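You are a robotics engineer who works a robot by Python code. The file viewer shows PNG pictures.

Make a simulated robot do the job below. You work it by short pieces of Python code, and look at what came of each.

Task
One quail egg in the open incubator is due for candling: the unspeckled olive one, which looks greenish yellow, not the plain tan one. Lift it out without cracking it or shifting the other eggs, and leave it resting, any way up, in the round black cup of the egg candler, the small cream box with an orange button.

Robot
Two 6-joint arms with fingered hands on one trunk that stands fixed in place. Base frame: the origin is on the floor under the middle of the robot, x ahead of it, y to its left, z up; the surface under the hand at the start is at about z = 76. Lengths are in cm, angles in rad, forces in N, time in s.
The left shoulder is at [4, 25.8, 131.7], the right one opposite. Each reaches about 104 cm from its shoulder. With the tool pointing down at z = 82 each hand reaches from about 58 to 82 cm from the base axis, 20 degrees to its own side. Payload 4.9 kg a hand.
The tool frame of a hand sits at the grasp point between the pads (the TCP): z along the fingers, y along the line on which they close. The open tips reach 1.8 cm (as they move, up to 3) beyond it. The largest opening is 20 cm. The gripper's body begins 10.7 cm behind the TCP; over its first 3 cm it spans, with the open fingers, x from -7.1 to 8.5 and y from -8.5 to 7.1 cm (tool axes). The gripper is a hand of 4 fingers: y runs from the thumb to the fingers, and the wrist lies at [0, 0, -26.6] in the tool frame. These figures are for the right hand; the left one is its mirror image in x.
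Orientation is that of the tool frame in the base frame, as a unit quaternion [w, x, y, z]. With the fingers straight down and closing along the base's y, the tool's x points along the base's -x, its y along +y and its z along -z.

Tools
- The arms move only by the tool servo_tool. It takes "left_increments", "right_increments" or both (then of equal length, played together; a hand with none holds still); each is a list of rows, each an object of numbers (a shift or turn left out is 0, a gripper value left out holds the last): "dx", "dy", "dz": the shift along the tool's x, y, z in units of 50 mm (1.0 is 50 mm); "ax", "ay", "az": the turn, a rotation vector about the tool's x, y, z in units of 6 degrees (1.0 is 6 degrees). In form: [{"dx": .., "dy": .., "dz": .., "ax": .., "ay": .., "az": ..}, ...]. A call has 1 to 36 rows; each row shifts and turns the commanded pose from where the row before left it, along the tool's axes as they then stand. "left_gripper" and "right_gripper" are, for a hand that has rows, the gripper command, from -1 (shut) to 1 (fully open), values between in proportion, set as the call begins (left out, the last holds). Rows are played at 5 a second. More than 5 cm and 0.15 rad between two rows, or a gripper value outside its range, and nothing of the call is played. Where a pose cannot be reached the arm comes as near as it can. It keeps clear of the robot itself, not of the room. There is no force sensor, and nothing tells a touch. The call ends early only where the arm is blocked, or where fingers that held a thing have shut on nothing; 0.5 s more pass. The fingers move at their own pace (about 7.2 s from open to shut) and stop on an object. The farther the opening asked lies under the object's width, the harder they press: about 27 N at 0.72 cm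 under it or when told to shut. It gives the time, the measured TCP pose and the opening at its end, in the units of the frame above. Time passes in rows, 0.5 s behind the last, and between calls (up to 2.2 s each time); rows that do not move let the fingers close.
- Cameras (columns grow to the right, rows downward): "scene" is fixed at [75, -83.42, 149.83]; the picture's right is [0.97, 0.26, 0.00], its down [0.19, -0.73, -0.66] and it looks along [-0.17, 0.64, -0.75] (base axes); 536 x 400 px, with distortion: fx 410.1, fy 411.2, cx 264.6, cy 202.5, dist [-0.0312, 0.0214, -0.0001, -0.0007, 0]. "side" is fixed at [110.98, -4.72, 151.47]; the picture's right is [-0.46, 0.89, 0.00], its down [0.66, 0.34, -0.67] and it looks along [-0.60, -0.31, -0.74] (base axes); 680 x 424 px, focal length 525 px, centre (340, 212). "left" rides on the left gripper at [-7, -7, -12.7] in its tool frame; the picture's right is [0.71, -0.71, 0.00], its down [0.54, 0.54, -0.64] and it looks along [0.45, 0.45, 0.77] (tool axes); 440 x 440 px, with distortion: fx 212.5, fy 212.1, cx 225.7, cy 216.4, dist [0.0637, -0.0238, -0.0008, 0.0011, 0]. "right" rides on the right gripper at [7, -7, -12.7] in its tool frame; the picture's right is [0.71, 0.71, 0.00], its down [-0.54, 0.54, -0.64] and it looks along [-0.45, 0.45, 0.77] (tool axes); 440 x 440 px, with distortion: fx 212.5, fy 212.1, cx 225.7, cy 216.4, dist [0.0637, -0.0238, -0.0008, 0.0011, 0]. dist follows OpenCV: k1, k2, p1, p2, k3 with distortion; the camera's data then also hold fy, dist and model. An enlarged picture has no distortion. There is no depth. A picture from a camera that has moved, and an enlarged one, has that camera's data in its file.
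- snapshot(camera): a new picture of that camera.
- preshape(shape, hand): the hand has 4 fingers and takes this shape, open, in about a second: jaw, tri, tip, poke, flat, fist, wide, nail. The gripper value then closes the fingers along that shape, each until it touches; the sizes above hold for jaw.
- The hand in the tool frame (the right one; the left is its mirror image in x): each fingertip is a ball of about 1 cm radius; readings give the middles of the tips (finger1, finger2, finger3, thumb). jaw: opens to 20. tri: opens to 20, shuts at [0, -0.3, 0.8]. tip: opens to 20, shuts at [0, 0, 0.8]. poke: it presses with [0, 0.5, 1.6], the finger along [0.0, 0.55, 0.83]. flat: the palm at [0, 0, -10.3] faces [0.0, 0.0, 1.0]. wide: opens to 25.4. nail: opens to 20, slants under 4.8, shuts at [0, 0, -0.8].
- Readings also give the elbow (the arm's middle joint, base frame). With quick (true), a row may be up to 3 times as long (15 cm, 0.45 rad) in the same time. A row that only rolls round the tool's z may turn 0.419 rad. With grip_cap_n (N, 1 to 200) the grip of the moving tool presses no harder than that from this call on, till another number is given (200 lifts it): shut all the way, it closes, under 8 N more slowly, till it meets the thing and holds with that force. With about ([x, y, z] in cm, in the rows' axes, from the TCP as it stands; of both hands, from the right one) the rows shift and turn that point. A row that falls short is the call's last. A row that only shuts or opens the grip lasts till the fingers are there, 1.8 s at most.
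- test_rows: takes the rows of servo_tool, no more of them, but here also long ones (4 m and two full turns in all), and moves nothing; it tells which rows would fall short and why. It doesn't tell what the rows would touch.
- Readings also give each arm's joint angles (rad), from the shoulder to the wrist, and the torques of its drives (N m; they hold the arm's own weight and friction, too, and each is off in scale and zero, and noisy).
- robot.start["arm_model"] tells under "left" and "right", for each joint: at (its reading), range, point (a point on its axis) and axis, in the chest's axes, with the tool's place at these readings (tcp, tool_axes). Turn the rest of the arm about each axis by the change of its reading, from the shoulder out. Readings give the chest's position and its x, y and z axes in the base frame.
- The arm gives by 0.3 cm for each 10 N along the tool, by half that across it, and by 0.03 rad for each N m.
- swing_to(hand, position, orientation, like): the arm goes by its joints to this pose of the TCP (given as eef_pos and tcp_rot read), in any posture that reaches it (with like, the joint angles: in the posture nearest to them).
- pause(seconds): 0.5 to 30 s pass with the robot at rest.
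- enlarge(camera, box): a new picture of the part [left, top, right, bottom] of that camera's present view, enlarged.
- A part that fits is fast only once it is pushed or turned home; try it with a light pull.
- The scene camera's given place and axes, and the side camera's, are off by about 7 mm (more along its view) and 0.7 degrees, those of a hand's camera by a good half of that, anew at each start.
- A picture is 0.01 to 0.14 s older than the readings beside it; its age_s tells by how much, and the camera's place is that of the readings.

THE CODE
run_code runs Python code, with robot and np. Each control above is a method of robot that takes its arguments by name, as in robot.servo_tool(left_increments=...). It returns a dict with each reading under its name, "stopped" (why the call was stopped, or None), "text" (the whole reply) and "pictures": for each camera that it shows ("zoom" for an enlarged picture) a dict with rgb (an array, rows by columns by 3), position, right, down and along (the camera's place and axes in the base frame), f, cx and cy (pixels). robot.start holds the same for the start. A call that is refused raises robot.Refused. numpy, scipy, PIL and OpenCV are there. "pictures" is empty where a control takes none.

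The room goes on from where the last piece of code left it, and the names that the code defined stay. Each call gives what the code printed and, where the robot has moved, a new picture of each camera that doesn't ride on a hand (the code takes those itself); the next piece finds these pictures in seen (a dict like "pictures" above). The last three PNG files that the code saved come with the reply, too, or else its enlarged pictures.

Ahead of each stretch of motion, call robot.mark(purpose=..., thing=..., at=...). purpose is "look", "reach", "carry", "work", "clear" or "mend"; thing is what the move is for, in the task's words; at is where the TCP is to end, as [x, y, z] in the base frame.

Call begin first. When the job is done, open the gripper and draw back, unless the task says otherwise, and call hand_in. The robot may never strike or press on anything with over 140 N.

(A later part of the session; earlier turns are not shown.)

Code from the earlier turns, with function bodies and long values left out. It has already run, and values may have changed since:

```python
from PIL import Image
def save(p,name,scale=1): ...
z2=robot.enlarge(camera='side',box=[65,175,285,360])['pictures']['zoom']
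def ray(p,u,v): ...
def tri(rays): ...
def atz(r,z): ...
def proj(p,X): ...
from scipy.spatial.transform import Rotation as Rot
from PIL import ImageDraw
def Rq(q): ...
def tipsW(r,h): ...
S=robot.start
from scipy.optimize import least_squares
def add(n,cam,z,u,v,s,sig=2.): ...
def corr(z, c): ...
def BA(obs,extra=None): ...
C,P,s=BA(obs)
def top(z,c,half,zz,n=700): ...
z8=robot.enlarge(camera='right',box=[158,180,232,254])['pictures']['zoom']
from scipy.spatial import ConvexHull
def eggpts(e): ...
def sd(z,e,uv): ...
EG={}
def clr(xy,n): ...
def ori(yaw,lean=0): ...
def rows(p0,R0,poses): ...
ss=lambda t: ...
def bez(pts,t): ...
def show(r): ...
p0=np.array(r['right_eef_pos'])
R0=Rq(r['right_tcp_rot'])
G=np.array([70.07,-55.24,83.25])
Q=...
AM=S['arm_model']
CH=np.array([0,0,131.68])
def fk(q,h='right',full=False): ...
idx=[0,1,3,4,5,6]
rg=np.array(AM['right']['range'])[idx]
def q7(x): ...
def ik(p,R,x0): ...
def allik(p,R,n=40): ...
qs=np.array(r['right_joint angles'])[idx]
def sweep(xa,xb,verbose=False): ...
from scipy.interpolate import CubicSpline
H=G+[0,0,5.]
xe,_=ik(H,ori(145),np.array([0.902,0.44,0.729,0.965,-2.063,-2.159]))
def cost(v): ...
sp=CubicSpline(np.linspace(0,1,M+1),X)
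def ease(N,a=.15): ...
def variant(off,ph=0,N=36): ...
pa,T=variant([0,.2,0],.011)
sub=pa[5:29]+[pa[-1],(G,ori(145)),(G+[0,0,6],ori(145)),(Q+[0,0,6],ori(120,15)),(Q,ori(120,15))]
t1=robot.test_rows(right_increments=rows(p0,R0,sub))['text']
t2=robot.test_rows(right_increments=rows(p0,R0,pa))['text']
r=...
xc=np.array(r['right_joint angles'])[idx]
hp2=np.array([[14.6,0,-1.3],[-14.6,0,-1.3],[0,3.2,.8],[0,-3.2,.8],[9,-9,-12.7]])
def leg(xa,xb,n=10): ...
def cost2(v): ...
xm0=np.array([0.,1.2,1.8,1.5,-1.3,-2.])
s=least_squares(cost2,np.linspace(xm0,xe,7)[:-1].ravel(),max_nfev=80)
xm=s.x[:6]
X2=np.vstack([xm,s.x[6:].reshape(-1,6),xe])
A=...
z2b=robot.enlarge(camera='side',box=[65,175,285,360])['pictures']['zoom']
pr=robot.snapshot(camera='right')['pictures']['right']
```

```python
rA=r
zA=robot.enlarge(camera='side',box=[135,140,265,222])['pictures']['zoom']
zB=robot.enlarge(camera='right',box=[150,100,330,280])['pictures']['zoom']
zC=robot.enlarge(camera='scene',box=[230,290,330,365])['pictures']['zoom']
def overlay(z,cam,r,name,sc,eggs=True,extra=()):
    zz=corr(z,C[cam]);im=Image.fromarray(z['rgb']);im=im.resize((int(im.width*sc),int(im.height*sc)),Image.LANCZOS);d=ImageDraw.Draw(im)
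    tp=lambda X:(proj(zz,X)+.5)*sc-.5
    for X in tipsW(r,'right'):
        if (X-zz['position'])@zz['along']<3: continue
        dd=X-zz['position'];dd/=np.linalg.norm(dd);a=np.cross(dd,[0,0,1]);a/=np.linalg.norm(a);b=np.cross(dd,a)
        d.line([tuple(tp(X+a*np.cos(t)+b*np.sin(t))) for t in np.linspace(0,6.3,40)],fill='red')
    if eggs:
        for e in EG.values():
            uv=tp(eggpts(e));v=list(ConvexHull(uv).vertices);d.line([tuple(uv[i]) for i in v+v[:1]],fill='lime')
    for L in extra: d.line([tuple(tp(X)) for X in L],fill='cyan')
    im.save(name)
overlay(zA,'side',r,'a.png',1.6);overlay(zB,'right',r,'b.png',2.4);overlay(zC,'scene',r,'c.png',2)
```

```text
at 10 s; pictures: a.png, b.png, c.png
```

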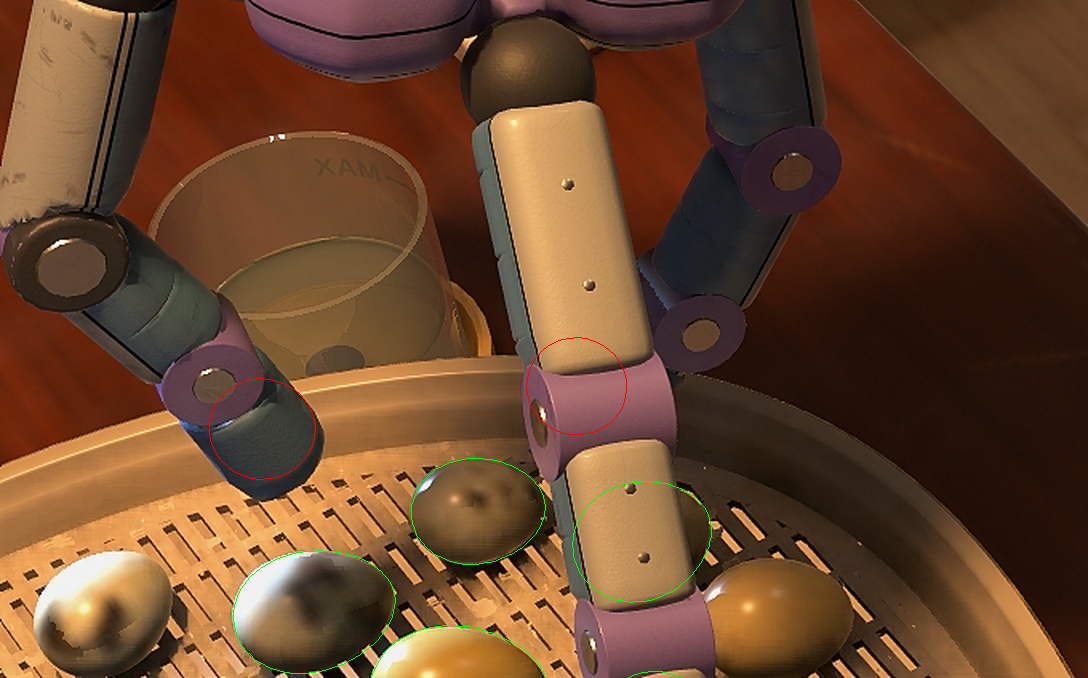

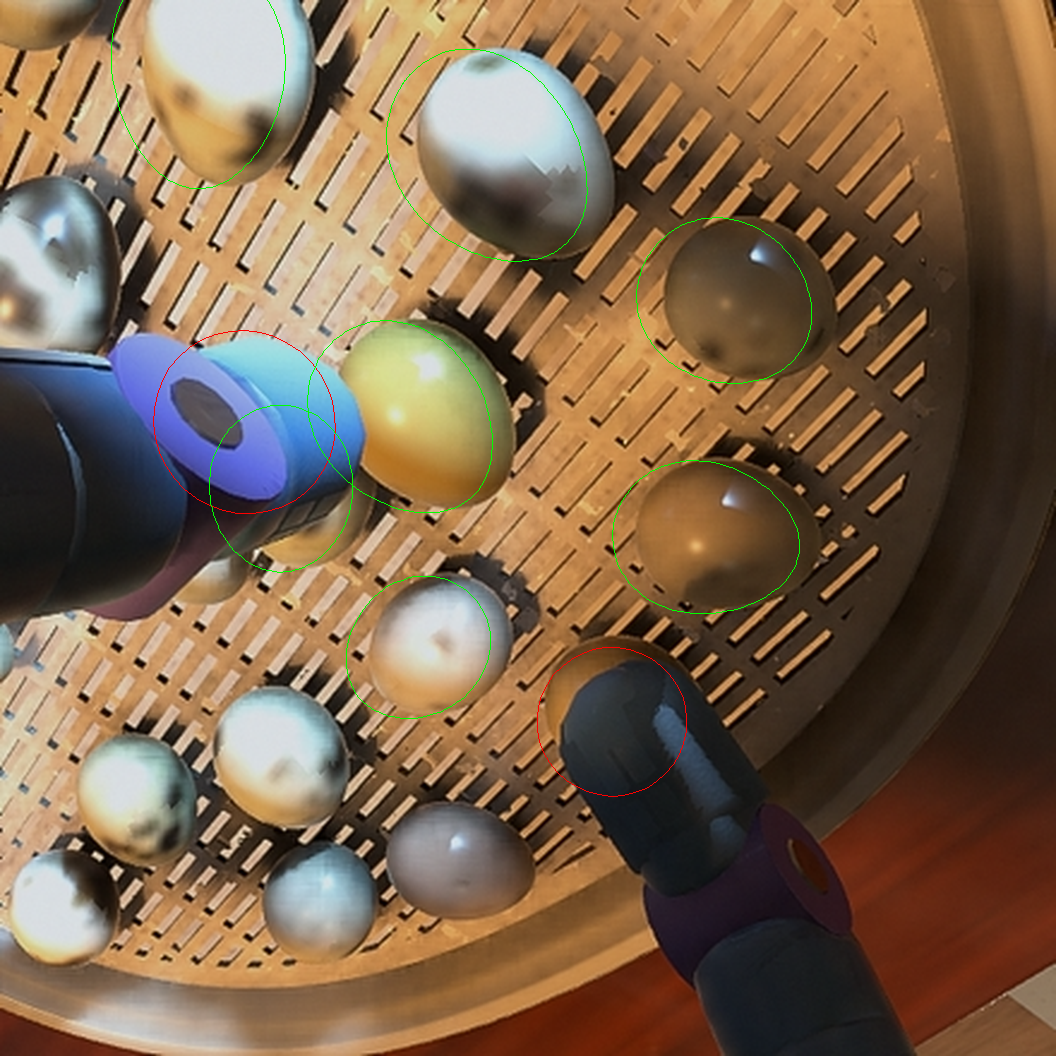

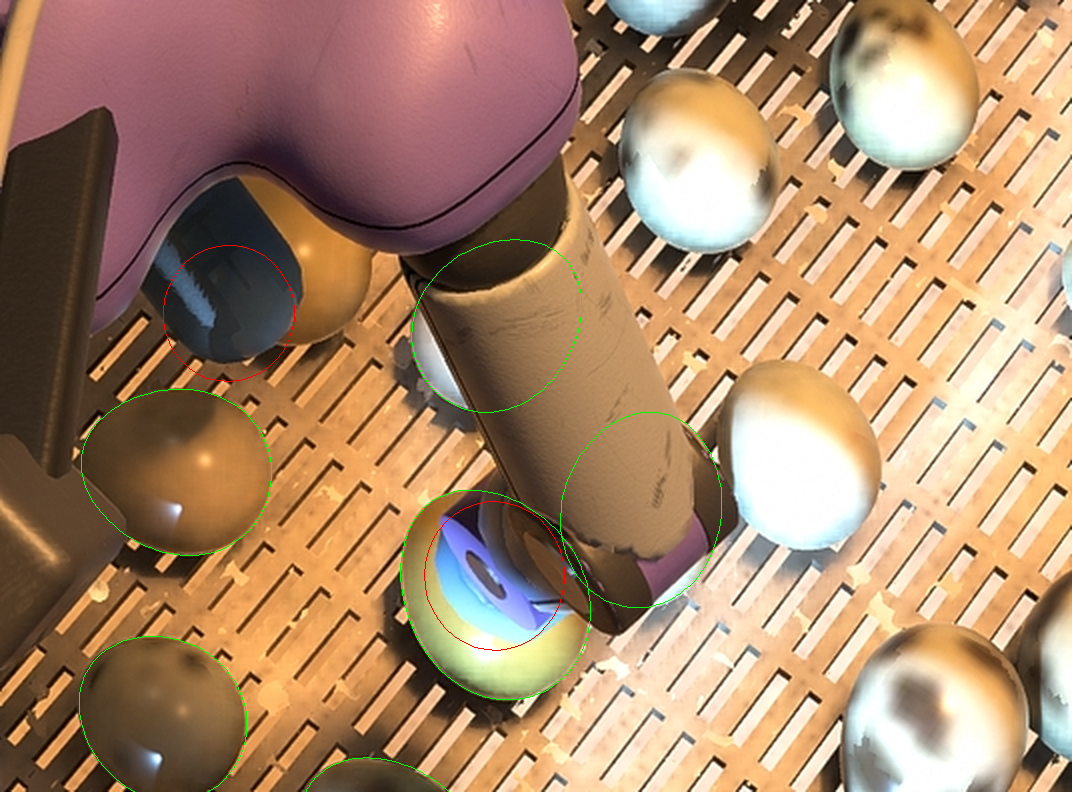

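```python
def quat(R):
    q=Rot.from_matrix(R).as_quat();return [float(q[3]),float(q[0]),float(q[1]),float(q[2])]
def cur(r): return np.array(r['right_eef_pos']),Rq(r['right_tcp_rot'])
pm,Rm=fk(q7(xm))
robot.mark(purpose='mend',thing='olive quail egg',at=pm.tolist())
r=robot.swing_to(hand='right',position=pm.tolist(),orientation=quat(Rm),like=q7(xm).tolist());show(r)
xn=np.array(r['right_joint angles'])[idx]
if r['stopped'] is None and np.abs(xn-xm).max()<.25:
    sp2=CubicSpline(np.linspace(0,1,len(X2)),X2)
    pa=[fk(q7(sp2(t))) for t in ease(14,.25)]
    rw=rows(*cur(r),pa);t=robot.test_rows(right_increments=rw)['text'];print(t)
    if t.startswith('every'):
        robot.mark(purpose='reach',thing='olive quail egg',at=H.tolist())
        r=robot.servo_tool(right_increments=rw);show(r)
```

```text
None 14.8
eef_pos [57.16, -50.65, 95.68]
tcp_rot [0.212, -0.524, 0.818, -0.106]
finger_gap 4.39
fingertips [[14.64, -0.01, -1.33], [-0.06, 3.17, 0.84], [-14.59, 0.02, -1.26], [0.02, -3.17, 0.79]]
joint angles [-0.487, 1.878, 0.0, 1.901, 1.628, -0.649, -2.004]
joint torques [18.89, 18.51, 1.46, -1.83, -0.39, 0.53, -0.06]
elbow [12.13, -61.43, 140.15]
at 15 s; pictures: scene, side
```

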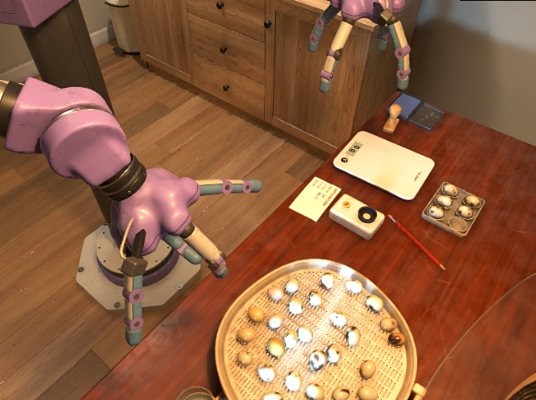

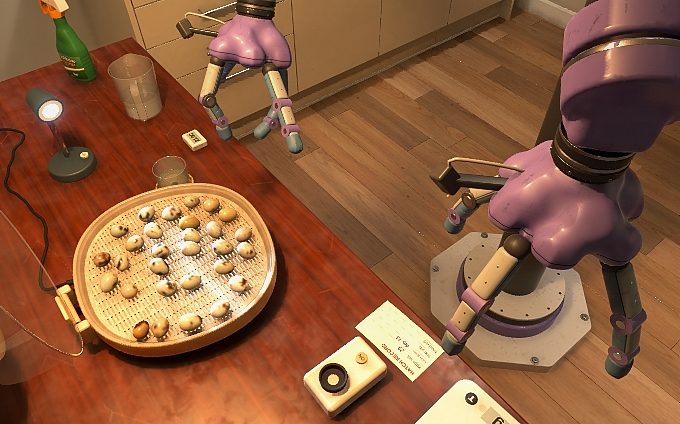

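```python
print(r['text'][:300])
for dz in (0,2,4):
    xe2,_=ik(H+[0,0,dz],ori(145),xe);print(dz,sweep(xn,xe2))
    for x in leg(xn,xe2):
        p,R,J=fk(q7(x),full=True);A=p+hp2@R.T;print(x,p.round(1),'tilt',round(np.degrees(np.arccos(min(1,-R[2,2])))),'min',A.min(0).round(1),'lowest',A[A[:,2].argmin()].round(1))
for x in allik(H,ori(145)): print(x,sweep(xn,x))
```

```text
time: 14.8
left_eef_pos: [73.71, -1.4, 104.85]
left_tcp_rot: [0.0, 0.229, 0.973, 0.001]
left_finger_gap: 19.98
left_shape: jaw
left_fingertips: [[-11.0, -0.01, 0.83], [-0.03, 10.97, 0.79], [10.95, -0.04, 0.84], [0.07, -10.98, 0.73]]
left_joint angles: [1.185, -0.398, 0.0, 0.686, 0.778, -2.431, 2.363
0 dev 27.7 len 65 tilt 37 box [ 49. -89.  85.] [ 79. -38. 116.]
[-0.487  1.878  1.901  1.628 -0.649 -2.004] [ 57.2 -50.7  95.8] tilt 27 min [ 51.3 -63.9  93.5] lowest [ 51.3 -63.9  93.5]
[-0.348  1.734  1.785  1.563 -0.792 -2.018] [ 60.2 -59.2  99.5] tilt 32 min [ 53.2 -72.   97.3] lowest [ 58.3 -57.8  97.3]
[-0.209  1.591  1.669  1.497 -0.935 -2.033] [ 61.2 -67.  101.8] tilt 36 min [ 53.  -79.1  99.4] lowest [ 59.6 -65.5  99.4]
[-0.07   1.447  1.553  1.432 -1.078 -2.047] [ 61.  -73.5 102.3] tilt 37 min [ 51.5 -84.6  99.8] lowest [ 59.5 -71.8  99.8]
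[ 0.069  1.303  1.436  1.367 -1.222 -2.062] [ 60.3 -77.9 100.8] tilt 35 min [ 49.8 -88.   98.4] lowest [ 59.  -76.1  98.4]
[ 0.208  1.16   1.32   1.302 -1.365 -2.076] [ 59.9 -79.8  97.9] tilt 32 min [ 48.6 -89.1  95.6] lowest [ 58.6 -77.9  95.6]
[ 0.347  1.016  1.204  1.236 -1.508 -2.091] [ 60.4 -79.2  94.2] tilt 27 min [ 48.7 -88.1  92.1] lowest [ 59.  -77.   92.1]
[ 0.486  0.872  1.088  1.171 -1.651 -2.105] [ 61.9 -75.9  90.6] tilt 20 min [ 50.3 -85.9  88.8] lowest [ 60.3 -73.6  88.8]
[ 0.625  0.729  0.972  1.106 -1.794 -2.119] [ 64.3 -70.4  88.1] tilt 13 min [ 53.2 -81.6  86.6] lowest [ 62.4 -68.1  86.6]
[ 0.764  0.585  0.856  1.041 -1.937 -2.134] [ 67.2 -63.3  87.2] tilt 6 min [ 57.1 -75.5  86.1] lowest [ 65.  -61.1  86.1]
[ 0.903  0.441  0.74   0.975 -2.08  -2.148] [ 70.1 -55.2  88.3] tilt 0 min [ 61.7 -67.8  87.4] lowest [ 72.7 -57.1  87.4]
2 dev 26.6 len 62 tilt 36 box [ 49. -88.  86.] [ 79. -38. 116.]
[-0.487  1.878  1.901  1.628 -0.649 -2.004] [ 57.2 -50.7  95.8] tilt 27 min [ 51.3 -63.9  93.5] lowest [ 51.3 -63.9  93.5]
[-0.347  1.735  1.789  1.567 -0.799 -2.014] [ 60.  -59.   99.5] tilt 32 min [ 53.1 -71.8  97.2] lowest [ 58.1 -57.6  97.2]
[-0.208  1.592  1.676  1.506 -0.949 -2.024] [ 61.  -66.6 101.8] tilt 35 min [ 52.8 -78.6  99.4] lowest [ 59.4 -65.1  99.4]
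[-0.068  1.449  1.564  1.445 -1.099 -2.034] [ 60.8 -72.8 102.3] tilt 36 min [ 51.3 -83.9  99.8] lowest [ 59.4 -71.2  99.8]
[ 0.072  1.306  1.452  1.384 -1.249 -2.044] [ 60.2 -77.1 101. ] tilt 35 min [ 49.7 -87.2  98.6] lowest [ 58.8 -75.3  98.6]
[ 0.211  1.163  1.339  1.323 -1.399 -2.054] [ 59.9 -78.9  98.3] tilt 31 min [ 48.6 -88.2  96. ] lowest [ 58.5 -76.9  96. ]
[ 0.351  1.02   1.227  1.262 -1.549 -2.064] [ 60.4 -78.2  94.9] tilt 26 min [ 48.8 -87.4  92.9] lowest [ 59.  -76.1  92.9]
[ 0.49   0.877  1.115  1.201 -1.699 -2.074] [ 61.9 -75.   91.7] tilt 19 min [ 50.3 -85.2  89.9] lowest [ 60.3 -72.8  89.9]
[ 0.63   0.734  1.002  1.14  -1.848 -2.084] [ 64.3 -69.8  89.5] tilt 13 min [ 53.2 -81.1  88.1] lowest [ 62.4 -67.5  88.1]
[ 0.77   0.591  0.89   1.079 -1.998 -2.094] [ 67.2 -62.9  88.9] tilt 6 min [ 57.1 -75.2  87.8] lowest [ 65.  -60.8  87.8]
[ 0.909  0.448  0.778  1.018 -2.148 -2.103] [ 70.1 -55.2  90.2] tilt 0 min [ 61.7 -67.8  89.4] lowest [ 72.7 -57.1  89.4]
4 dev 25.6 len 60 tilt 35 box [ 49. -87.  88.] [ 79. -38. 116.]
[-0.487  1.878  1.901  1.628 -0.649 -2.004] [ 57.2 -50.7  95.8] tilt 27 min [ 51.3 -63.9  93.5] lowest [ 51.3 -63.9  93.5]
[-0.346  1.736  1.792  1.571 -0.806 -2.009] [ 59.9 -58.9  99.4] tilt 32 min [ 52.9 -71.6  97.2] lowest [ 58.  -57.4  97.2]
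[-0.206  1.593  1.683  1.514 -0.962 -2.015] [ 60.9 -66.3 101.8] tilt 35 min [ 52.6 -78.3  99.4] lowest [ 59.2 -64.7  99.4]
[-0.065  1.451  1.574  1.458 -1.119 -2.02 ] [ 60.7 -72.3 102.3] tilt 35 min [ 51.1 -83.4  99.9] lowest [ 59.2 -70.6  99.9]
[ 0.076  1.308  1.464  1.401 -1.275 -2.026] [ 60.1 -76.4 101.2] tilt 34 min [ 49.5 -86.5  98.8] lowest [ 58.7 -74.5  98.8]
[ 0.216  1.166  1.355  1.344 -1.432 -2.031] [ 59.8 -78.1  98.7] tilt 30 min [ 48.6 -87.4  96.5] lowest [ 58.5 -76.1  96.5]
[ 0.357  1.024  1.246  1.287 -1.588 -2.037] [ 60.4 -77.4  95.6] tilt 25 min [ 48.8 -86.7  93.6] lowest [ 59.  -75.2  93.6]
[ 0.498  0.881  1.137  1.231 -1.745 -2.042] [ 62.  -74.3  92.8] tilt 19 min [ 50.4 -84.6  91. ] lowest [ 60.3 -72.   91. ]
[ 0.638  0.739  1.028  1.174 -1.902 -2.048] [ 64.4 -69.2  90.9] tilt 12 min [ 53.3 -80.6  89.5] lowest [ 62.5 -66.9  89.5]
[ 0.779  0.596  0.919  1.117 -2.058 -2.053] [ 67.2 -62.6  90.6] tilt 6 min [ 57.2 -74.9  89.5] lowest [ 65.  -60.5  89.5]
[ 0.92   0.454  0.81   1.06  -2.215 -2.059] [ 70.1 -55.2  92.3] tilt 0 min [ 61.7 -67.8  91.4] lowest [ 72.7 -57.1  91.4]
[ 0.903  0.441  0.74   0.975 -2.08  -2.148] dev 27.7 len 65 tilt 37 box [ 49. -89.  85.] [ 79. -38. 116.]
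[ 0.904  0.441  0.738  2.705  2.079 -0.418] dev 52.5 len 137 tilt 108 box [  49. -101.   85.] [ 79. -38. 140.]
at 15 s; pictures: none, as the robot has not moved
```

```python
def cost3(v):
    xm=v[:6];X2=np.vstack([xm,v[6:].reshape(-1,6),xe]);X=np.vstack([leg(xn,xm)[:-1],X2]);F=[fk(q7(x)) for x in X]
    Pp=np.array([f[0] for f in F]);dR=np.array([Rot.from_matrix(b[1]@a[1].T).as_rotvec() for a,b in zip(F,F[1:])])
    A=np.array([p+hp2@R.T for p,R in F]);low=A[:,:,2].min(1);lim=np.full(len(X),92.);lim[11:]=87
    return np.r_[np.diff(X,axis=0).ravel()*3,np.diff(X2,2,axis=0).ravel()*10,np.diff(Pp,axis=0).ravel(),dR.ravel()*16,np.maximum(0,lim-low)*4,np.maximum(0,-75-A[:,:,1].min(1))*2,max(0,xm[1]-.5)*300]
s=least_squares(cost3,np.linspace([0.55,.5,1.3,1.25,-2.1,-2.05],xe,6)[:-1].ravel(),max_nfev=80)
xm=s.x[:6];X2=np.vstack([xm,s.x[6:].reshape(-1,6),xe])
for x in np.vstack([leg(xn,xm),X2]):
    p,R,J=fk(q7(x),full=True);A=p+hp2@R.T;print(x,p.round(1),'tilt',round(np.degrees(np.arccos(min(1,-R[2,2])))),'min',A.min(0).round(1),'elb',J[3].round(0),'wr',J[5].round(0))
pm,Rm=fk(q7(xm))
for x in allik(pm,Rm): print(x,sweep(xn,x))
```

```text
[-0.487  1.878  1.901  1.628 -0.649 -2.004] [ 57.2 -50.7  95.8] tilt 27 min [ 51.3 -63.9  93.5] elb [ 12. -61. 140.] wr [ 45. -52. 119.]
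[-0.406  1.74   1.89   1.546 -0.786 -1.993] [ 57.2 -53.2  96. ] tilt 28 min [ 51.2 -66.5  93.9] elb [  9. -63. 136.] wr [ 45. -53. 119.]
[-0.325  1.603  1.878  1.463 -0.923 -1.982] [ 57.3 -55.3  95.9] tilt 30 min [ 51.1 -68.5  93.8] elb [  7. -63. 132.] wr [ 44. -54. 119.]
[-0.244  1.465  1.867  1.381 -1.06  -1.971] [ 57.6 -56.9  95.6] tilt 31 min [ 51.1 -70.   93.4] elb [  6. -63. 127.] wr [ 44. -54. 118.]
[-0.163  1.327  1.856  1.298 -1.197 -1.96 ] [ 58.1 -57.9  95.2] tilt 32 min [ 51.3 -70.8  92.9] elb [  6. -62. 122.] wr [ 45. -54. 118.]
[-0.082  1.19   1.844  1.216 -1.334 -1.95 ] [ 58.8 -58.2  94.7] tilt 32 min [ 51.6 -71.   92.4] elb [  6. -60. 118.] wr [ 45. -53. 117.]
[-0.002  1.052  1.833  1.133 -1.471 -1.939] [ 59.8 -58.   94.4] tilt 33 min [ 52.2 -70.5  92. ] elb [  7. -58. 113.] wr [ 47. -52. 117.]
[ 0.079  0.914  1.821  1.051 -1.608 -1.928] [ 60.9 -57.1  94.3] tilt 34 min [ 52.9 -69.3  91.8] elb [  9. -55. 109.] wr [ 48. -50. 116.]
[ 0.16   0.776  1.81   0.968 -1.745 -1.917] [ 62.2 -55.5  94.5] tilt 34 min [ 53.9 -67.5  92.1] elb [ 11. -52. 106.] wr [ 50. -48. 117.]
[ 0.241  0.639  1.799  0.886 -1.882 -1.906] [ 63.5 -53.4  95.2] tilt 34 min [ 54.9 -65.1  92.8] elb [ 14. -48. 103.] wr [ 52. -45. 117.]
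[ 0.322  0.501  1.787  0.803 -2.02  -1.895] [ 64.8 -50.6  96.5] tilt 34 min [ 56.  -62.2  94.1] elb [ 17. -44. 102.] wr [ 54. -41. 119.]
[ 0.322  0.501  1.787  0.803 -2.02  -1.895] [ 64.8 -50.6  96.5] tilt 34 min [ 56.  -62.2  94.1] elb [ 17. -44. 102.] wr [ 54. -41. 119.]
[ 0.417  0.489  1.634  0.887 -2.075 -1.916] [ 66.1 -51.7  94.7] tilt 27 min [ 57.5 -63.3  92.6] elb [ 20. -43. 103.] wr [ 57. -44. 118.]
[ 0.518  0.476  1.459  0.954 -2.118 -1.946] [ 67.4 -52.6  93. ] tilt 20 min [ 58.9 -64.4  91.1] elb [ 23. -43. 104.] wr [ 61. -46. 118.]
[ 0.631  0.462  1.254  0.993 -2.139 -1.993] [ 68.6 -53.6  91.3] tilt 13 min [ 60.2 -65.5  89.8] elb [ 26. -42. 107.] wr [ 64. -49. 117.]
[ 0.76   0.449  1.012  0.999 -2.128 -2.062] [ 69.6 -54.5  89.6] tilt 6 min [ 61.2 -66.5  88.5] elb [ 30. -42. 110.] wr [ 68. -52. 116.]
[ 0.903  0.441  0.74   0.975 -2.08  -2.148] [ 70.1 -55.2  88.3] tilt 0 min [ 61.7 -67.8  87.4] elb [ 33. -42. 113.] wr [ 70. -55. 115.]
[ 0.322  0.501  1.787  0.803 -2.02  -1.895] dev 7.6 len 19 tilt 34 box [ 49. -71.  88.] [ 73. -38. 112.]
[ 0.323  0.501  1.787  2.6    2.019 -0.098] dev 30.6 len 85 tilt 105 box [ 49. -78.  90.] [ 75. -35. 135.]
at 15 s; pictures: none, as the robot has not moved
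```

```python
robot.mark(purpose='reach',thing='olive quail egg',at=H.tolist())
r=robot.swing_to(hand='right',position=pm.tolist(),orientation=quat(Rm),like=q7(xm).tolist());show(r)
xn=np.array(r['right_joint angles'])[idx]
if r['stopped'] is None and np.abs(xn-xm).max()<.25:
    sp2=CubicSpline(np.linspace(0,1,len(X2)),X2)
    pa=[fk(q7(sp2(t))) for t in ease(11,.25)]
    rw=rows(pm,Rm,pa);t=robot.test_rows(right_increments=rw)['text'];print(t)
    if t.startswith('every'):
        r=robot.servo_tool(right_increments=rw);show(r)
```

```text
None 19.7
eef_pos [64.63, -50.72, 96.62]
tcp_rot [0.128, -0.462, 0.838, -0.261]
finger_gap 4.39
fingertips [[14.64, -0.01, -1.33], [-0.06, 3.17, 0.84], [-14.59, 0.02, -1.26], [0.02, -3.17, 0.79]]
joint angles [-0.815, 2.581, 0.0, 1.808, 1.274, -0.524, -1.08]
joint torques [26.17, 9.57, 0.74, -5.92, -0.64, -0.56, -0.07]
elbow [29.28, -45.71, 151.04]
at 20 s; pictures: scene, side
```

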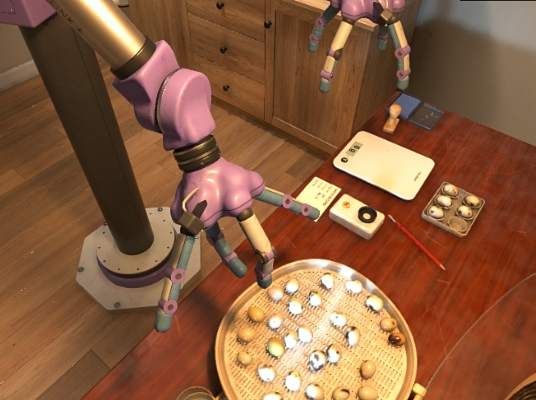

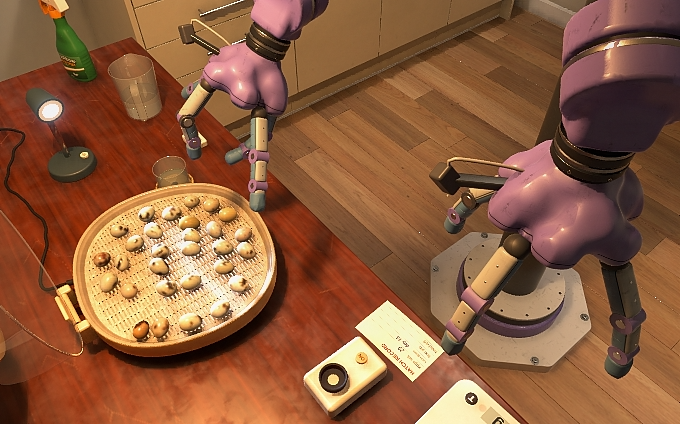

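```python
print(quat(Rm),Rot.from_matrix(Rm.T@cur(r)[1]).magnitude(),fk(q7(xn))[0])
m=AM['right'];AX=np.array(m['axis'])[idx];AX/=np.linalg.norm(AX,axis=1)[:,None];PT=np.array(m['point'])[idx]
KK=[np.array([[0,-a[2],a[1]],[a[2],0,-a[0]],[-a[1],a[0],0]]) for a in AX];KK2=[k@k for k in KK];AT=np.array(m['at'])[idx];I3=np.eye(3)
TC=np.array(m['tcp']);TA=Rot.from_matrix(np.array(m['tool_axes']).T).as_matrix()
def fkJ(x):
    R=I3;t=np.zeros(3);A=np.empty((6,3));B=np.empty((6,3))
    for i in range(6):
        A[i]=R@AX[i];B[i]=R@PT[i]+t;d=x[i]-AT[i]
        Ri=I3+np.sin(d)*KK[i]+(1-np.cos(d))*KK2[i];t=R@(PT[i]-Ri@PT[i])+t;R=R@Ri
    p=R@TC+t
    return p+CH,R@TA,np.vstack([np.cross(A,p-B).T/100,A.T])
def track(x,poses,lam,it,wr,kb,off=0):
    x=x.copy();tr=[]
    for p,R in poses:
        for _ in range(it):
            pp,RR,J=fkJ(x);E=R@RR.T
            e=np.r_[(p+[0,off,0]-pp)/100,wr*.5*np.array([E[2,1]-E[1,2],E[0,2]-E[2,0],E[1,0]-E[0,1]])];J[3:]*=wr
            if np.abs(e).max()<1e-4: break
            Ji=J.T@np.linalg.inv(J@J.T+lam**2*np.eye(6))
            d=Ji@e+kb*(np.eye(6)-Ji@J)@(AT-x);d*=min(1,.25/np.abs(d).max())
            x=np.clip(x+d,rg[:,0]-.016,rg[:,1]+.016)
        tr.append(x)
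    return np.array(tr)
def dbl(p0,R0,pa):
    o=[]
    for p,R in pa:
        o+=[((p+p0)/2,R0@Rot.from_rotvec(Rot.from_matrix(R0.T@R).as_rotvec()/2).as_matrix()),(p,R)];p0,R0=p,R
    return o
h1=dbl(p0,R0,variant([0,.2,0],.011)[0])
x2=np.array([-0.487,1.878,1.901,1.628,-0.649,-2.004])
h2=[fk(q7(xc+(np.array([-0.097,1.267,1.901,1.511,-1.305,-2.008])-xc)*t)) for t in np.linspace(0,1,42)]
h3=[fk(q7(x2+(xm-x2)*t)) for t in np.linspace(0,1,42)]
print('seen',xc,x2,xn)
VAR=[]
for lam in (.01,.03,.08):
  for it in (3,15):
    for wr in (.1,.3,1):
      for kb in (0,.02):
        a=track(qs,h1,lam,it,wr,kb)[-1];b=track(xc,h2,lam,it,wr,kb)[-1];c=track(x2,h3,lam,it,wr,kb)[-1]
        er=[np.abs(a-xc).max(),np.abs(b-x2).max(),np.abs(c-xn).max()]
        print(lam,it,wr,kb,np.round(er,2))
        if max(er)<.6: VAR.append((lam,it,wr,kb))
```

```text
[0.10630887628744991, -0.4545643373980004, 0.8422733672856655, -0.26952784781851985] 0.04966860813446814 [ 64.562 -50.835  96.572]
seen [-1.115  2.58   1.264  2.88  -0.555 -2.606] [-0.487  1.878  1.901  1.628 -0.649 -2.004] [-0.815  2.581  1.808  1.274 -0.524 -1.08 ]
0.01 3 0.1 0 [0.54 0.   0.09]
0.01 3 0.1 0.02 [0.53 0.01 0.08]
0.01 3 0.3 0 [0.57 0.   0.09]
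0.01 3 0.3 0.02 [0.56 0.   0.09]
0.01 3 1 0 [0.57 0.   0.09]
0.01 3 1 0.02 [0.57 0.   0.09]
0.01 15 0.1 0 [0.54 0.   0.09]
0.01 15 0.1 0.02 [0.53 0.01 0.08]
0.01 15 0.3 0 [0.57 0.   0.09]
0.01 15 0.3 0.02 [0.56 0.   0.09]
0.01 15 1 0 [0.57 0.   0.09]
0.01 15 1 0.02 [0.57 0.   0.09]
0.03 3 0.1 0 [0.4  0.02 0.07]
0.03 3 0.1 0.02 [3.29 0.09 0.1 ]
0.03 3 0.3 0 [0.54 0.   0.09]
0.03 3 0.3 0.02 [0.52 0.01 0.07]
0.03 3 1 0 [0.56 0.   0.09]
0.03 3 1 0.02 [0.55 0.   0.09]
0.03 15 0.1 0 [0.41 0.01 0.08]
0.03 15 0.1 0.02 [5.76 0.1  0.09]
0.03 15 0.3 0 [0.54 0.   0.09]
0.03 15 0.3 0.02 [5.76 0.01 0.07]
0.03 15 1 0 [0.56 0.   0.09]
0.03 15 1 0.02 [5.76 0.   0.09]
0.08 3 0.1 0 [3.27 0.1  0.03]
0.08 3 0.1 0.02 [5.76 0.48 0.42]
0.08 3 0.3 0 [0.41 0.07 0.08]
0.08 3 0.3 0.02 [5.76 0.09 0.09]
0.08 3 1 0 [0.5  0.06 0.09]
0.08 3 1 0.02 [0.48 0.02 0.06]
0.08 15 0.1 0 [0.18 0.02 0.05]
0.08 15 0.1 0.02 [5.76 0.66 0.41]
0.08 15 0.3 0 [0.41 0.01 0.08]
0.08 15 0.3 0.02 [5.76 0.11 0.09]
0.08 15 1 0 [0.5  0.01 0.09]
0.08 15 1 0.02 [5.76 0.03 0.06]
at 20 s; pictures: none, as the robot has not moved
```

```python
def design(N,K,dj2,dj1,w=2):
    def cst(v):
        X=np.vstack([xn,v.reshape(-1,6),xe]);F=[fkJ(x) for x in X]
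        Pp=np.array([f[0] for f in F]);Rs=np.array([f[1] for f in F]);dR=Rot.from_matrix(Rs[1:]@Rs[:-1].transpose(0,2,1)).as_rotvec()
        A=Pp[:,None]+np.einsum('nij,kj->nki',Rs,hp2);low=A[:,:,2].min(1);lim=np.minimum(90,87+.4*np.arange(N,-1,-1))
        Xp=np.vstack([xn,X,xe]);Pq=np.vstack([Pp[0],Pp,Pp[-1]]);k=np.arange(-w,w+1)
        return np.r_[np.diff(X,axis=0).ravel()*3,np.diff(Xp,2,axis=0).ravel()*25,np.diff(Pp,axis=0).ravel(),np.diff(Pq,2,axis=0).ravel()*2,dR.ravel()*25,np.maximum(0,lim-low)*4,
            (X[K+k,1]-(np.pi/2+dj2*k))*600,(X[K+k,0]-X[K,0]-dj1*k)*600,np.maximum(0,X[:,4]+.5)*80,np.maximum(0,X[:,2]-2.05)*80,np.maximum(0,np.linalg.norm(dR,axis=1)-.12)*300]
    X0=np.vstack([np.linspace(xn,[-.25,1.57,1.85,1.5,-1.1,-1.9],K+1)[:-1],np.linspace([-.25,1.57,1.85,1.5,-1.1,-1.9],xe,N-K+1)])
    s=least_squares(cst,X0[1:-1].ravel(),max_nfev=25)
    return np.vstack([xn,s.x.reshape(-1,6),xe])
XD=design(26,10,-.13,-.01)
for x in XD:
    p,R,J=fk(q7(x),full=True);A=p+hp2@R.T;print(x,p.round(1),'tilt',round(np.degrees(np.arccos(min(1,-R[2,2])))),'min',A.min(0).round(1),'wr',J[5].round(0))
def mk(XD,K,ov): return [(fkJ(x)[0]+[0,-ov*np.exp(-((i-K)/3)**2),0],fkJ(x)[1]) for i,x in enumerate(XD)][1:]
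VV=[(.01,15,.3,0),(.03,3,.3,.02),(.08,15,.1,0),(.08,3,.3,0),(.08,3,1,.02),(.12,15,.1,0),(.08,6,.1,.002)]
for ov in (0,.3):
    pa=mk(XD,10,ov)
    for off in (-.6,-.3,0,.3,.6,1.):
        print(ov,off,[round(float(np.abs(track(xn,dbl(*cur(r),pa),*v,off)[-1]-xe).max()),2) for v in VV])
```

```text
[-0.815  2.581  1.808  1.274 -0.524 -1.08 ] [ 64.6 -50.8  96.6] tilt 34 min [ 56.1 -62.7  94.1] wr [ 53. -42. 119.]
[-0.783  2.548  1.828  1.28  -0.533 -1.104] [ 64.1 -51.   97.3] tilt 33 min [ 55.6 -62.8  94.9] wr [ 52. -43. 119.]
[-0.731  2.491  1.861  1.288 -0.555 -1.147] [ 63.3 -51.2  98.4] tilt 33 min [ 54.9 -63.1  96. ] wr [ 51. -43. 121.]
[-0.665  2.414  1.899  1.297 -0.591 -1.2  ] [ 62.4 -51.4  99.8] tilt 33 min [ 54.  -63.4  97.3] wr [ 50. -44. 122.]
[-0.591  2.32   1.938  1.306 -0.643 -1.258] [ 61.5 -51.6 101.1] tilt 34 min [ 53.1 -63.7  98.7] wr [ 48. -45. 123.]
[-0.515  2.211  1.974  1.308 -0.709 -1.314] [ 60.6 -51.9 102.2] tilt 34 min [ 52.3 -64.   99.8] wr [ 47. -46. 124.]
[-0.441  2.09   2.005  1.299 -0.787 -1.363] [ 59.9 -52.1 103. ] tilt 35 min [ 51.7 -64.2 100.6] wr [ 46. -46. 125.]
[-0.38   1.961  2.029  1.267 -0.867 -1.399] [ 59.3 -52.2 103.2] tilt 36 min [ 51.3 -64.4 100.7] wr [ 45. -47. 125.]
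[-0.345  1.83   2.046  1.196 -0.932 -1.42 ] [ 59.  -52.4 102.4] tilt 38 min [ 51.1 -64.7  99.8] wr [ 44. -47. 123.]
[-0.353  1.701  2.053  1.056 -0.957 -1.427] [ 58.9 -52.7 100.2] tilt 40 min [ 51.2 -65.2  97.6] wr [ 43. -47. 120.]
[-0.363  1.571  2.055  0.915 -0.972 -1.436] [ 58.7 -53.   98. ] tilt 43 min [ 51.2 -65.5  95.3] wr [ 41. -48. 117.]
[-0.374  1.441  2.055  0.774 -0.985 -1.454] [ 58.4 -53.1  95.9] tilt 46 min [ 50.9 -65.7  93.1] wr [ 40. -47. 114.]
[-0.382  1.311  2.054  0.638 -1.    -1.487] [ 58.  -53.1  94. ] tilt 49 min [ 50.  -65.8  91.1] wr [ 39. -47. 112.]
[-0.342  1.196  2.042  0.616 -1.049 -1.55 ] [ 58.1 -53.2  93.2] tilt 49 min [ 49.8 -65.7  90.3] wr [ 39. -46. 111.]
[-0.271  1.094  2.019  0.66  -1.132 -1.632] [ 58.7 -53.4  92.8] tilt 48 min [ 50.4 -65.7  90. ] wr [ 40. -46. 111.]
[-0.18   1.002  1.983  0.736 -1.238 -1.718] [ 59.6 -53.6  92.8] tilt 46 min [ 51.4 -65.7  90. ] wr [ 42. -46. 111.]
[-0.077  0.916  1.929  0.822 -1.361 -1.798] [ 60.7 -53.8  92.7] tilt 42 min [ 52.3 -65.8  90. ] wr [ 44. -47. 112.]
[ 0.032  0.837  1.858  0.903 -1.491 -1.865] [ 61.9 -54.1  92.6] tilt 38 min [ 53.4 -66.   90. ] wr [ 47. -47. 114.]
[ 0.145  0.764  1.77   0.971 -1.621 -1.919] [ 63.3 -54.4  92.4] tilt 34 min [ 54.7 -66.3  90. ] wr [ 50. -48. 115.]
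[ 0.257  0.696  1.664  1.022 -1.743 -1.962] [ 64.6 -54.7  92. ] tilt 29 min [ 56.1 -66.6  89.8] wr [ 53. -49. 115.]
[ 0.367  0.634  1.542  1.054 -1.852 -1.996] [ 66.  -55.   91.4] tilt 24 min [ 57.4 -66.9  89.4] wr [ 56. -51. 116.]
[ 0.477  0.58   1.405  1.068 -1.943 -2.026] [ 67.2 -55.2  90.8] tilt 19 min [ 58.7 -67.1  89. ] wr [ 59. -52. 116.]
[ 0.583  0.534  1.257  1.065 -2.013 -2.054] [ 68.3 -55.4  90.1] tilt 14 min [ 59.9 -67.3  88.6] wr [ 62. -53. 116.]
[ 0.686  0.497  1.102  1.049 -2.058 -2.082] [ 69.2 -55.4  89.5] tilt 9 min [ 60.8 -67.4  88.2] wr [ 65. -54. 116.]
[ 0.779  0.47   0.951  1.022 -2.08  -2.11 ] [ 69.7 -55.4  88.9] tilt 5 min [ 61.4 -67.4  87.8] wr [ 68. -54. 115.]
[ 0.856  0.451  0.822  0.994 -2.084 -2.134] [ 70.  -55.3  88.5] tilt 2 min [ 61.7 -67.7  87.6] wr [ 69. -55. 115.]
[ 0.903  0.441  0.74   0.975 -2.08  -2.148] [ 70.1 -55.2  88.3] tilt 0 min [ 61.7 -67.8  87.4] wr [ 70. -55. 115.]
0 -0.6 [0.02, 2.14, 0.02, 0.01, 2.14, 0.01, 2.14]
0 -0.3 [0.01, 2.14, 0.01, 0.0, 2.14, 0.01, 2.14]
0 0 [0.0, 2.14, 0.0, 0.01, 2.14, 0.02, 2.14]
0 0.3 [2.14, 2.14, 0.01, 0.02, 2.14, 0.03, 2.14]
0 0.6 [2.14, 2.14, 0.02, 0.03, 2.14, 0.04, 2.14]
0 1.0 [2.14, 2.14, 2.14, 2.14, 2.14, 0.05, 2.14]
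0.3 -0.6 [0.02, 2.14, 0.02, 0.01, 2.14, 0.01, 2.14]
0.3 -0.3 [0.01, 2.14, 0.01, 0.0, 2.14, 0.01, 2.14]
0.3 0 [0.0, 2.14, 0.0, 0.01, 2.14, 0.02, 2.14]
0.3 0.3 [0.01, 2.14, 0.01, 0.02, 2.14, 0.03, 2.14]
0.3 0.6 [2.14, 2.14, 0.02, 0.03, 2.14, 0.04, 2.14]
0.3 1.0 [2.14, 2.14, 0.04, 0.04, 2.14, 0.05, 2.14]
at 20 s; pictures: none, as the robot has not moved
```

```python
ok=None
for ov in (.4,.3,.2):
    pa=mk(XD,10,ov);rw=rows(pm,Rm,pa);t=robot.test_rows(right_increments=rw)['text'];print(ov,t)
    if t.startswith('every'): ok=ov;break
print('expected tips',(H+np.array(r['right_fingertips'])@ori(145).T).round(1).tolist())
tt=np.array(robot.test_rows(right_increments=rw)['right fingertips at the last pose, as now bent (base frame)'])
good=np.abs(tt-(H+np.array(r['right_fingertips'])@ori(145).T)).max()<.4
if ok and good:
    robot.mark(purpose='mend',thing='olive quail egg',at=pa[13][0].tolist())
    r=robot.servo_tool(right_increments=rw[:14]);show(r)
    if r['stopped'] is None and r['right_joint angles'][1]<1.4:
        robot.mark(purpose='reach',thing='olive quail egg',at=H.tolist())
        r=robot.servo_tool(right_increments=rw[14:]);show(r)
```

```text
0.4 right hand would fall short: row 10 (row 10: the arm can't take that pose from this posture; short by 1.1 cm and 0.035 rad; another posture of the arm reaches the last pose)
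right fingertips at the last pose, as now bent (base frame): [[61.7, -67.2, 89.5], [67.4, -53.4, 87.4], [78.4, -43.3, 89.5], [72.7, -57.1, 87.4]]
0.3 every row is in reach
right fingertips at the last pose, as now bent (base frame): [[61.7, -67.2, 89.5], [67.5, -53.4, 87.4], [78.5, -43.3, 89.5], [72.7, -57.1, 87.4]]
expected tips [[61.7, -67.2, 89.6], [67.5, -53.4, 87.4], [78.4, -43.3, 89.5], [72.7, -57.1, 87.5]]
None 23.0
eef_pos [58.67, -53.5, 92.81]
tcp_rot [0.262, -0.437, 0.802, -0.312]
finger_gap 4.39
fingertips [[14.64, -0.01, -1.33], [-0.06, 3.17, 0.84], [-14.59, 0.02, -1.26], [0.02, -3.17, 0.79]]
joint angles [-0.271, 1.093, 0.0, 2.016, 0.658, -1.131, -1.632]
joint torques [13.98, 18.74, 1.25, 7.47, -1.13, 0.34, -0.06]
elbow [2.77, -58.94, 114.26]
None 25.9
eef_pos [70.06, -55.29, 88.26]
tcp_rot [-0.001, -0.462, 0.887, 0.001]
finger_gap 4.39
fingertips [[14.64, -0.01, -1.33], [-0.06, 3.17, 0.84], [-14.59, 0.02, -1.26], [0.02, -3.17, 0.79]]
joint angles [0.909, 0.44, 0.0, 0.73, 0.97, -2.08, -2.152]
joint torques [30.88, 9.7, 1.4, 12.93, -0.13, 0.11, -0.04]
elbow [32.65, -41.68, 113.44]
at 26 s; pictures: scene, side
```

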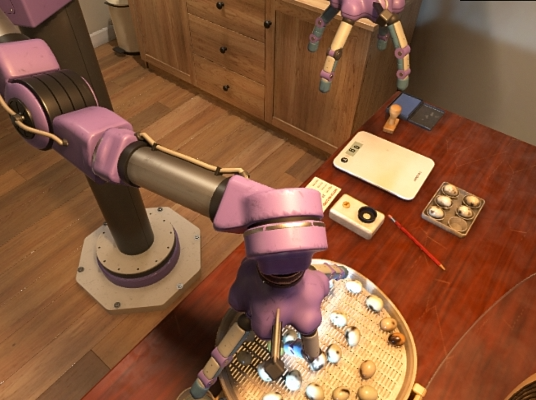

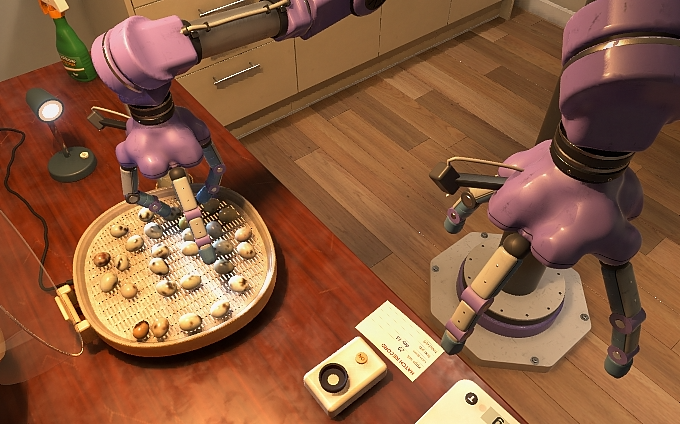

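```python
rH=r
zD=robot.enlarge(camera='side',box=[125,175,240,247])['pictures']['zoom']
zE=robot.enlarge(camera='right',box=[150,100,310,260])['pictures']['zoom']
zF=robot.enlarge(camera='scene',box=[240,315,330,382])['pictures']['zoom']
overlay(zD,'side',r,'a.png',1.6,False);save(zE,'b.png',2.4);overlay(zF,'scene',r,'c.png',2,False)
print(zE['position'],(zE['position']-cur(r)[0])@cur(r)[1],(zB['position']-cur(rA)[0])@cur(rA)[1],(z8['position']-cur(S)[0])@cur(S)[1])
for z,q in((zE,r),(zB,rA),(z8,S)): print(np.array([z['right'],z['down'],z['along']])@cur(q)[1])
```

```text
[ 71.69 -64.93 101.08] [  6.976  -6.827 -12.833] [  6.983  -6.919 -12.859] [  7.116  -7.311 -12.97 ]
[[ 0.707  0.707 -0.002]
 [-0.542  0.541 -0.643]
 [-0.453  0.456  0.766]]
[[ 0.708  0.707 -0.003]
 [-0.543  0.54  -0.643]
 [-0.453  0.457  0.766]]
[[ 0.708  0.706 -0.001]
 [-0.541  0.542 -0.643]
 [-0.454  0.456  0.766]]
at 26 s; pictures: a.png, b.png, c.png
```

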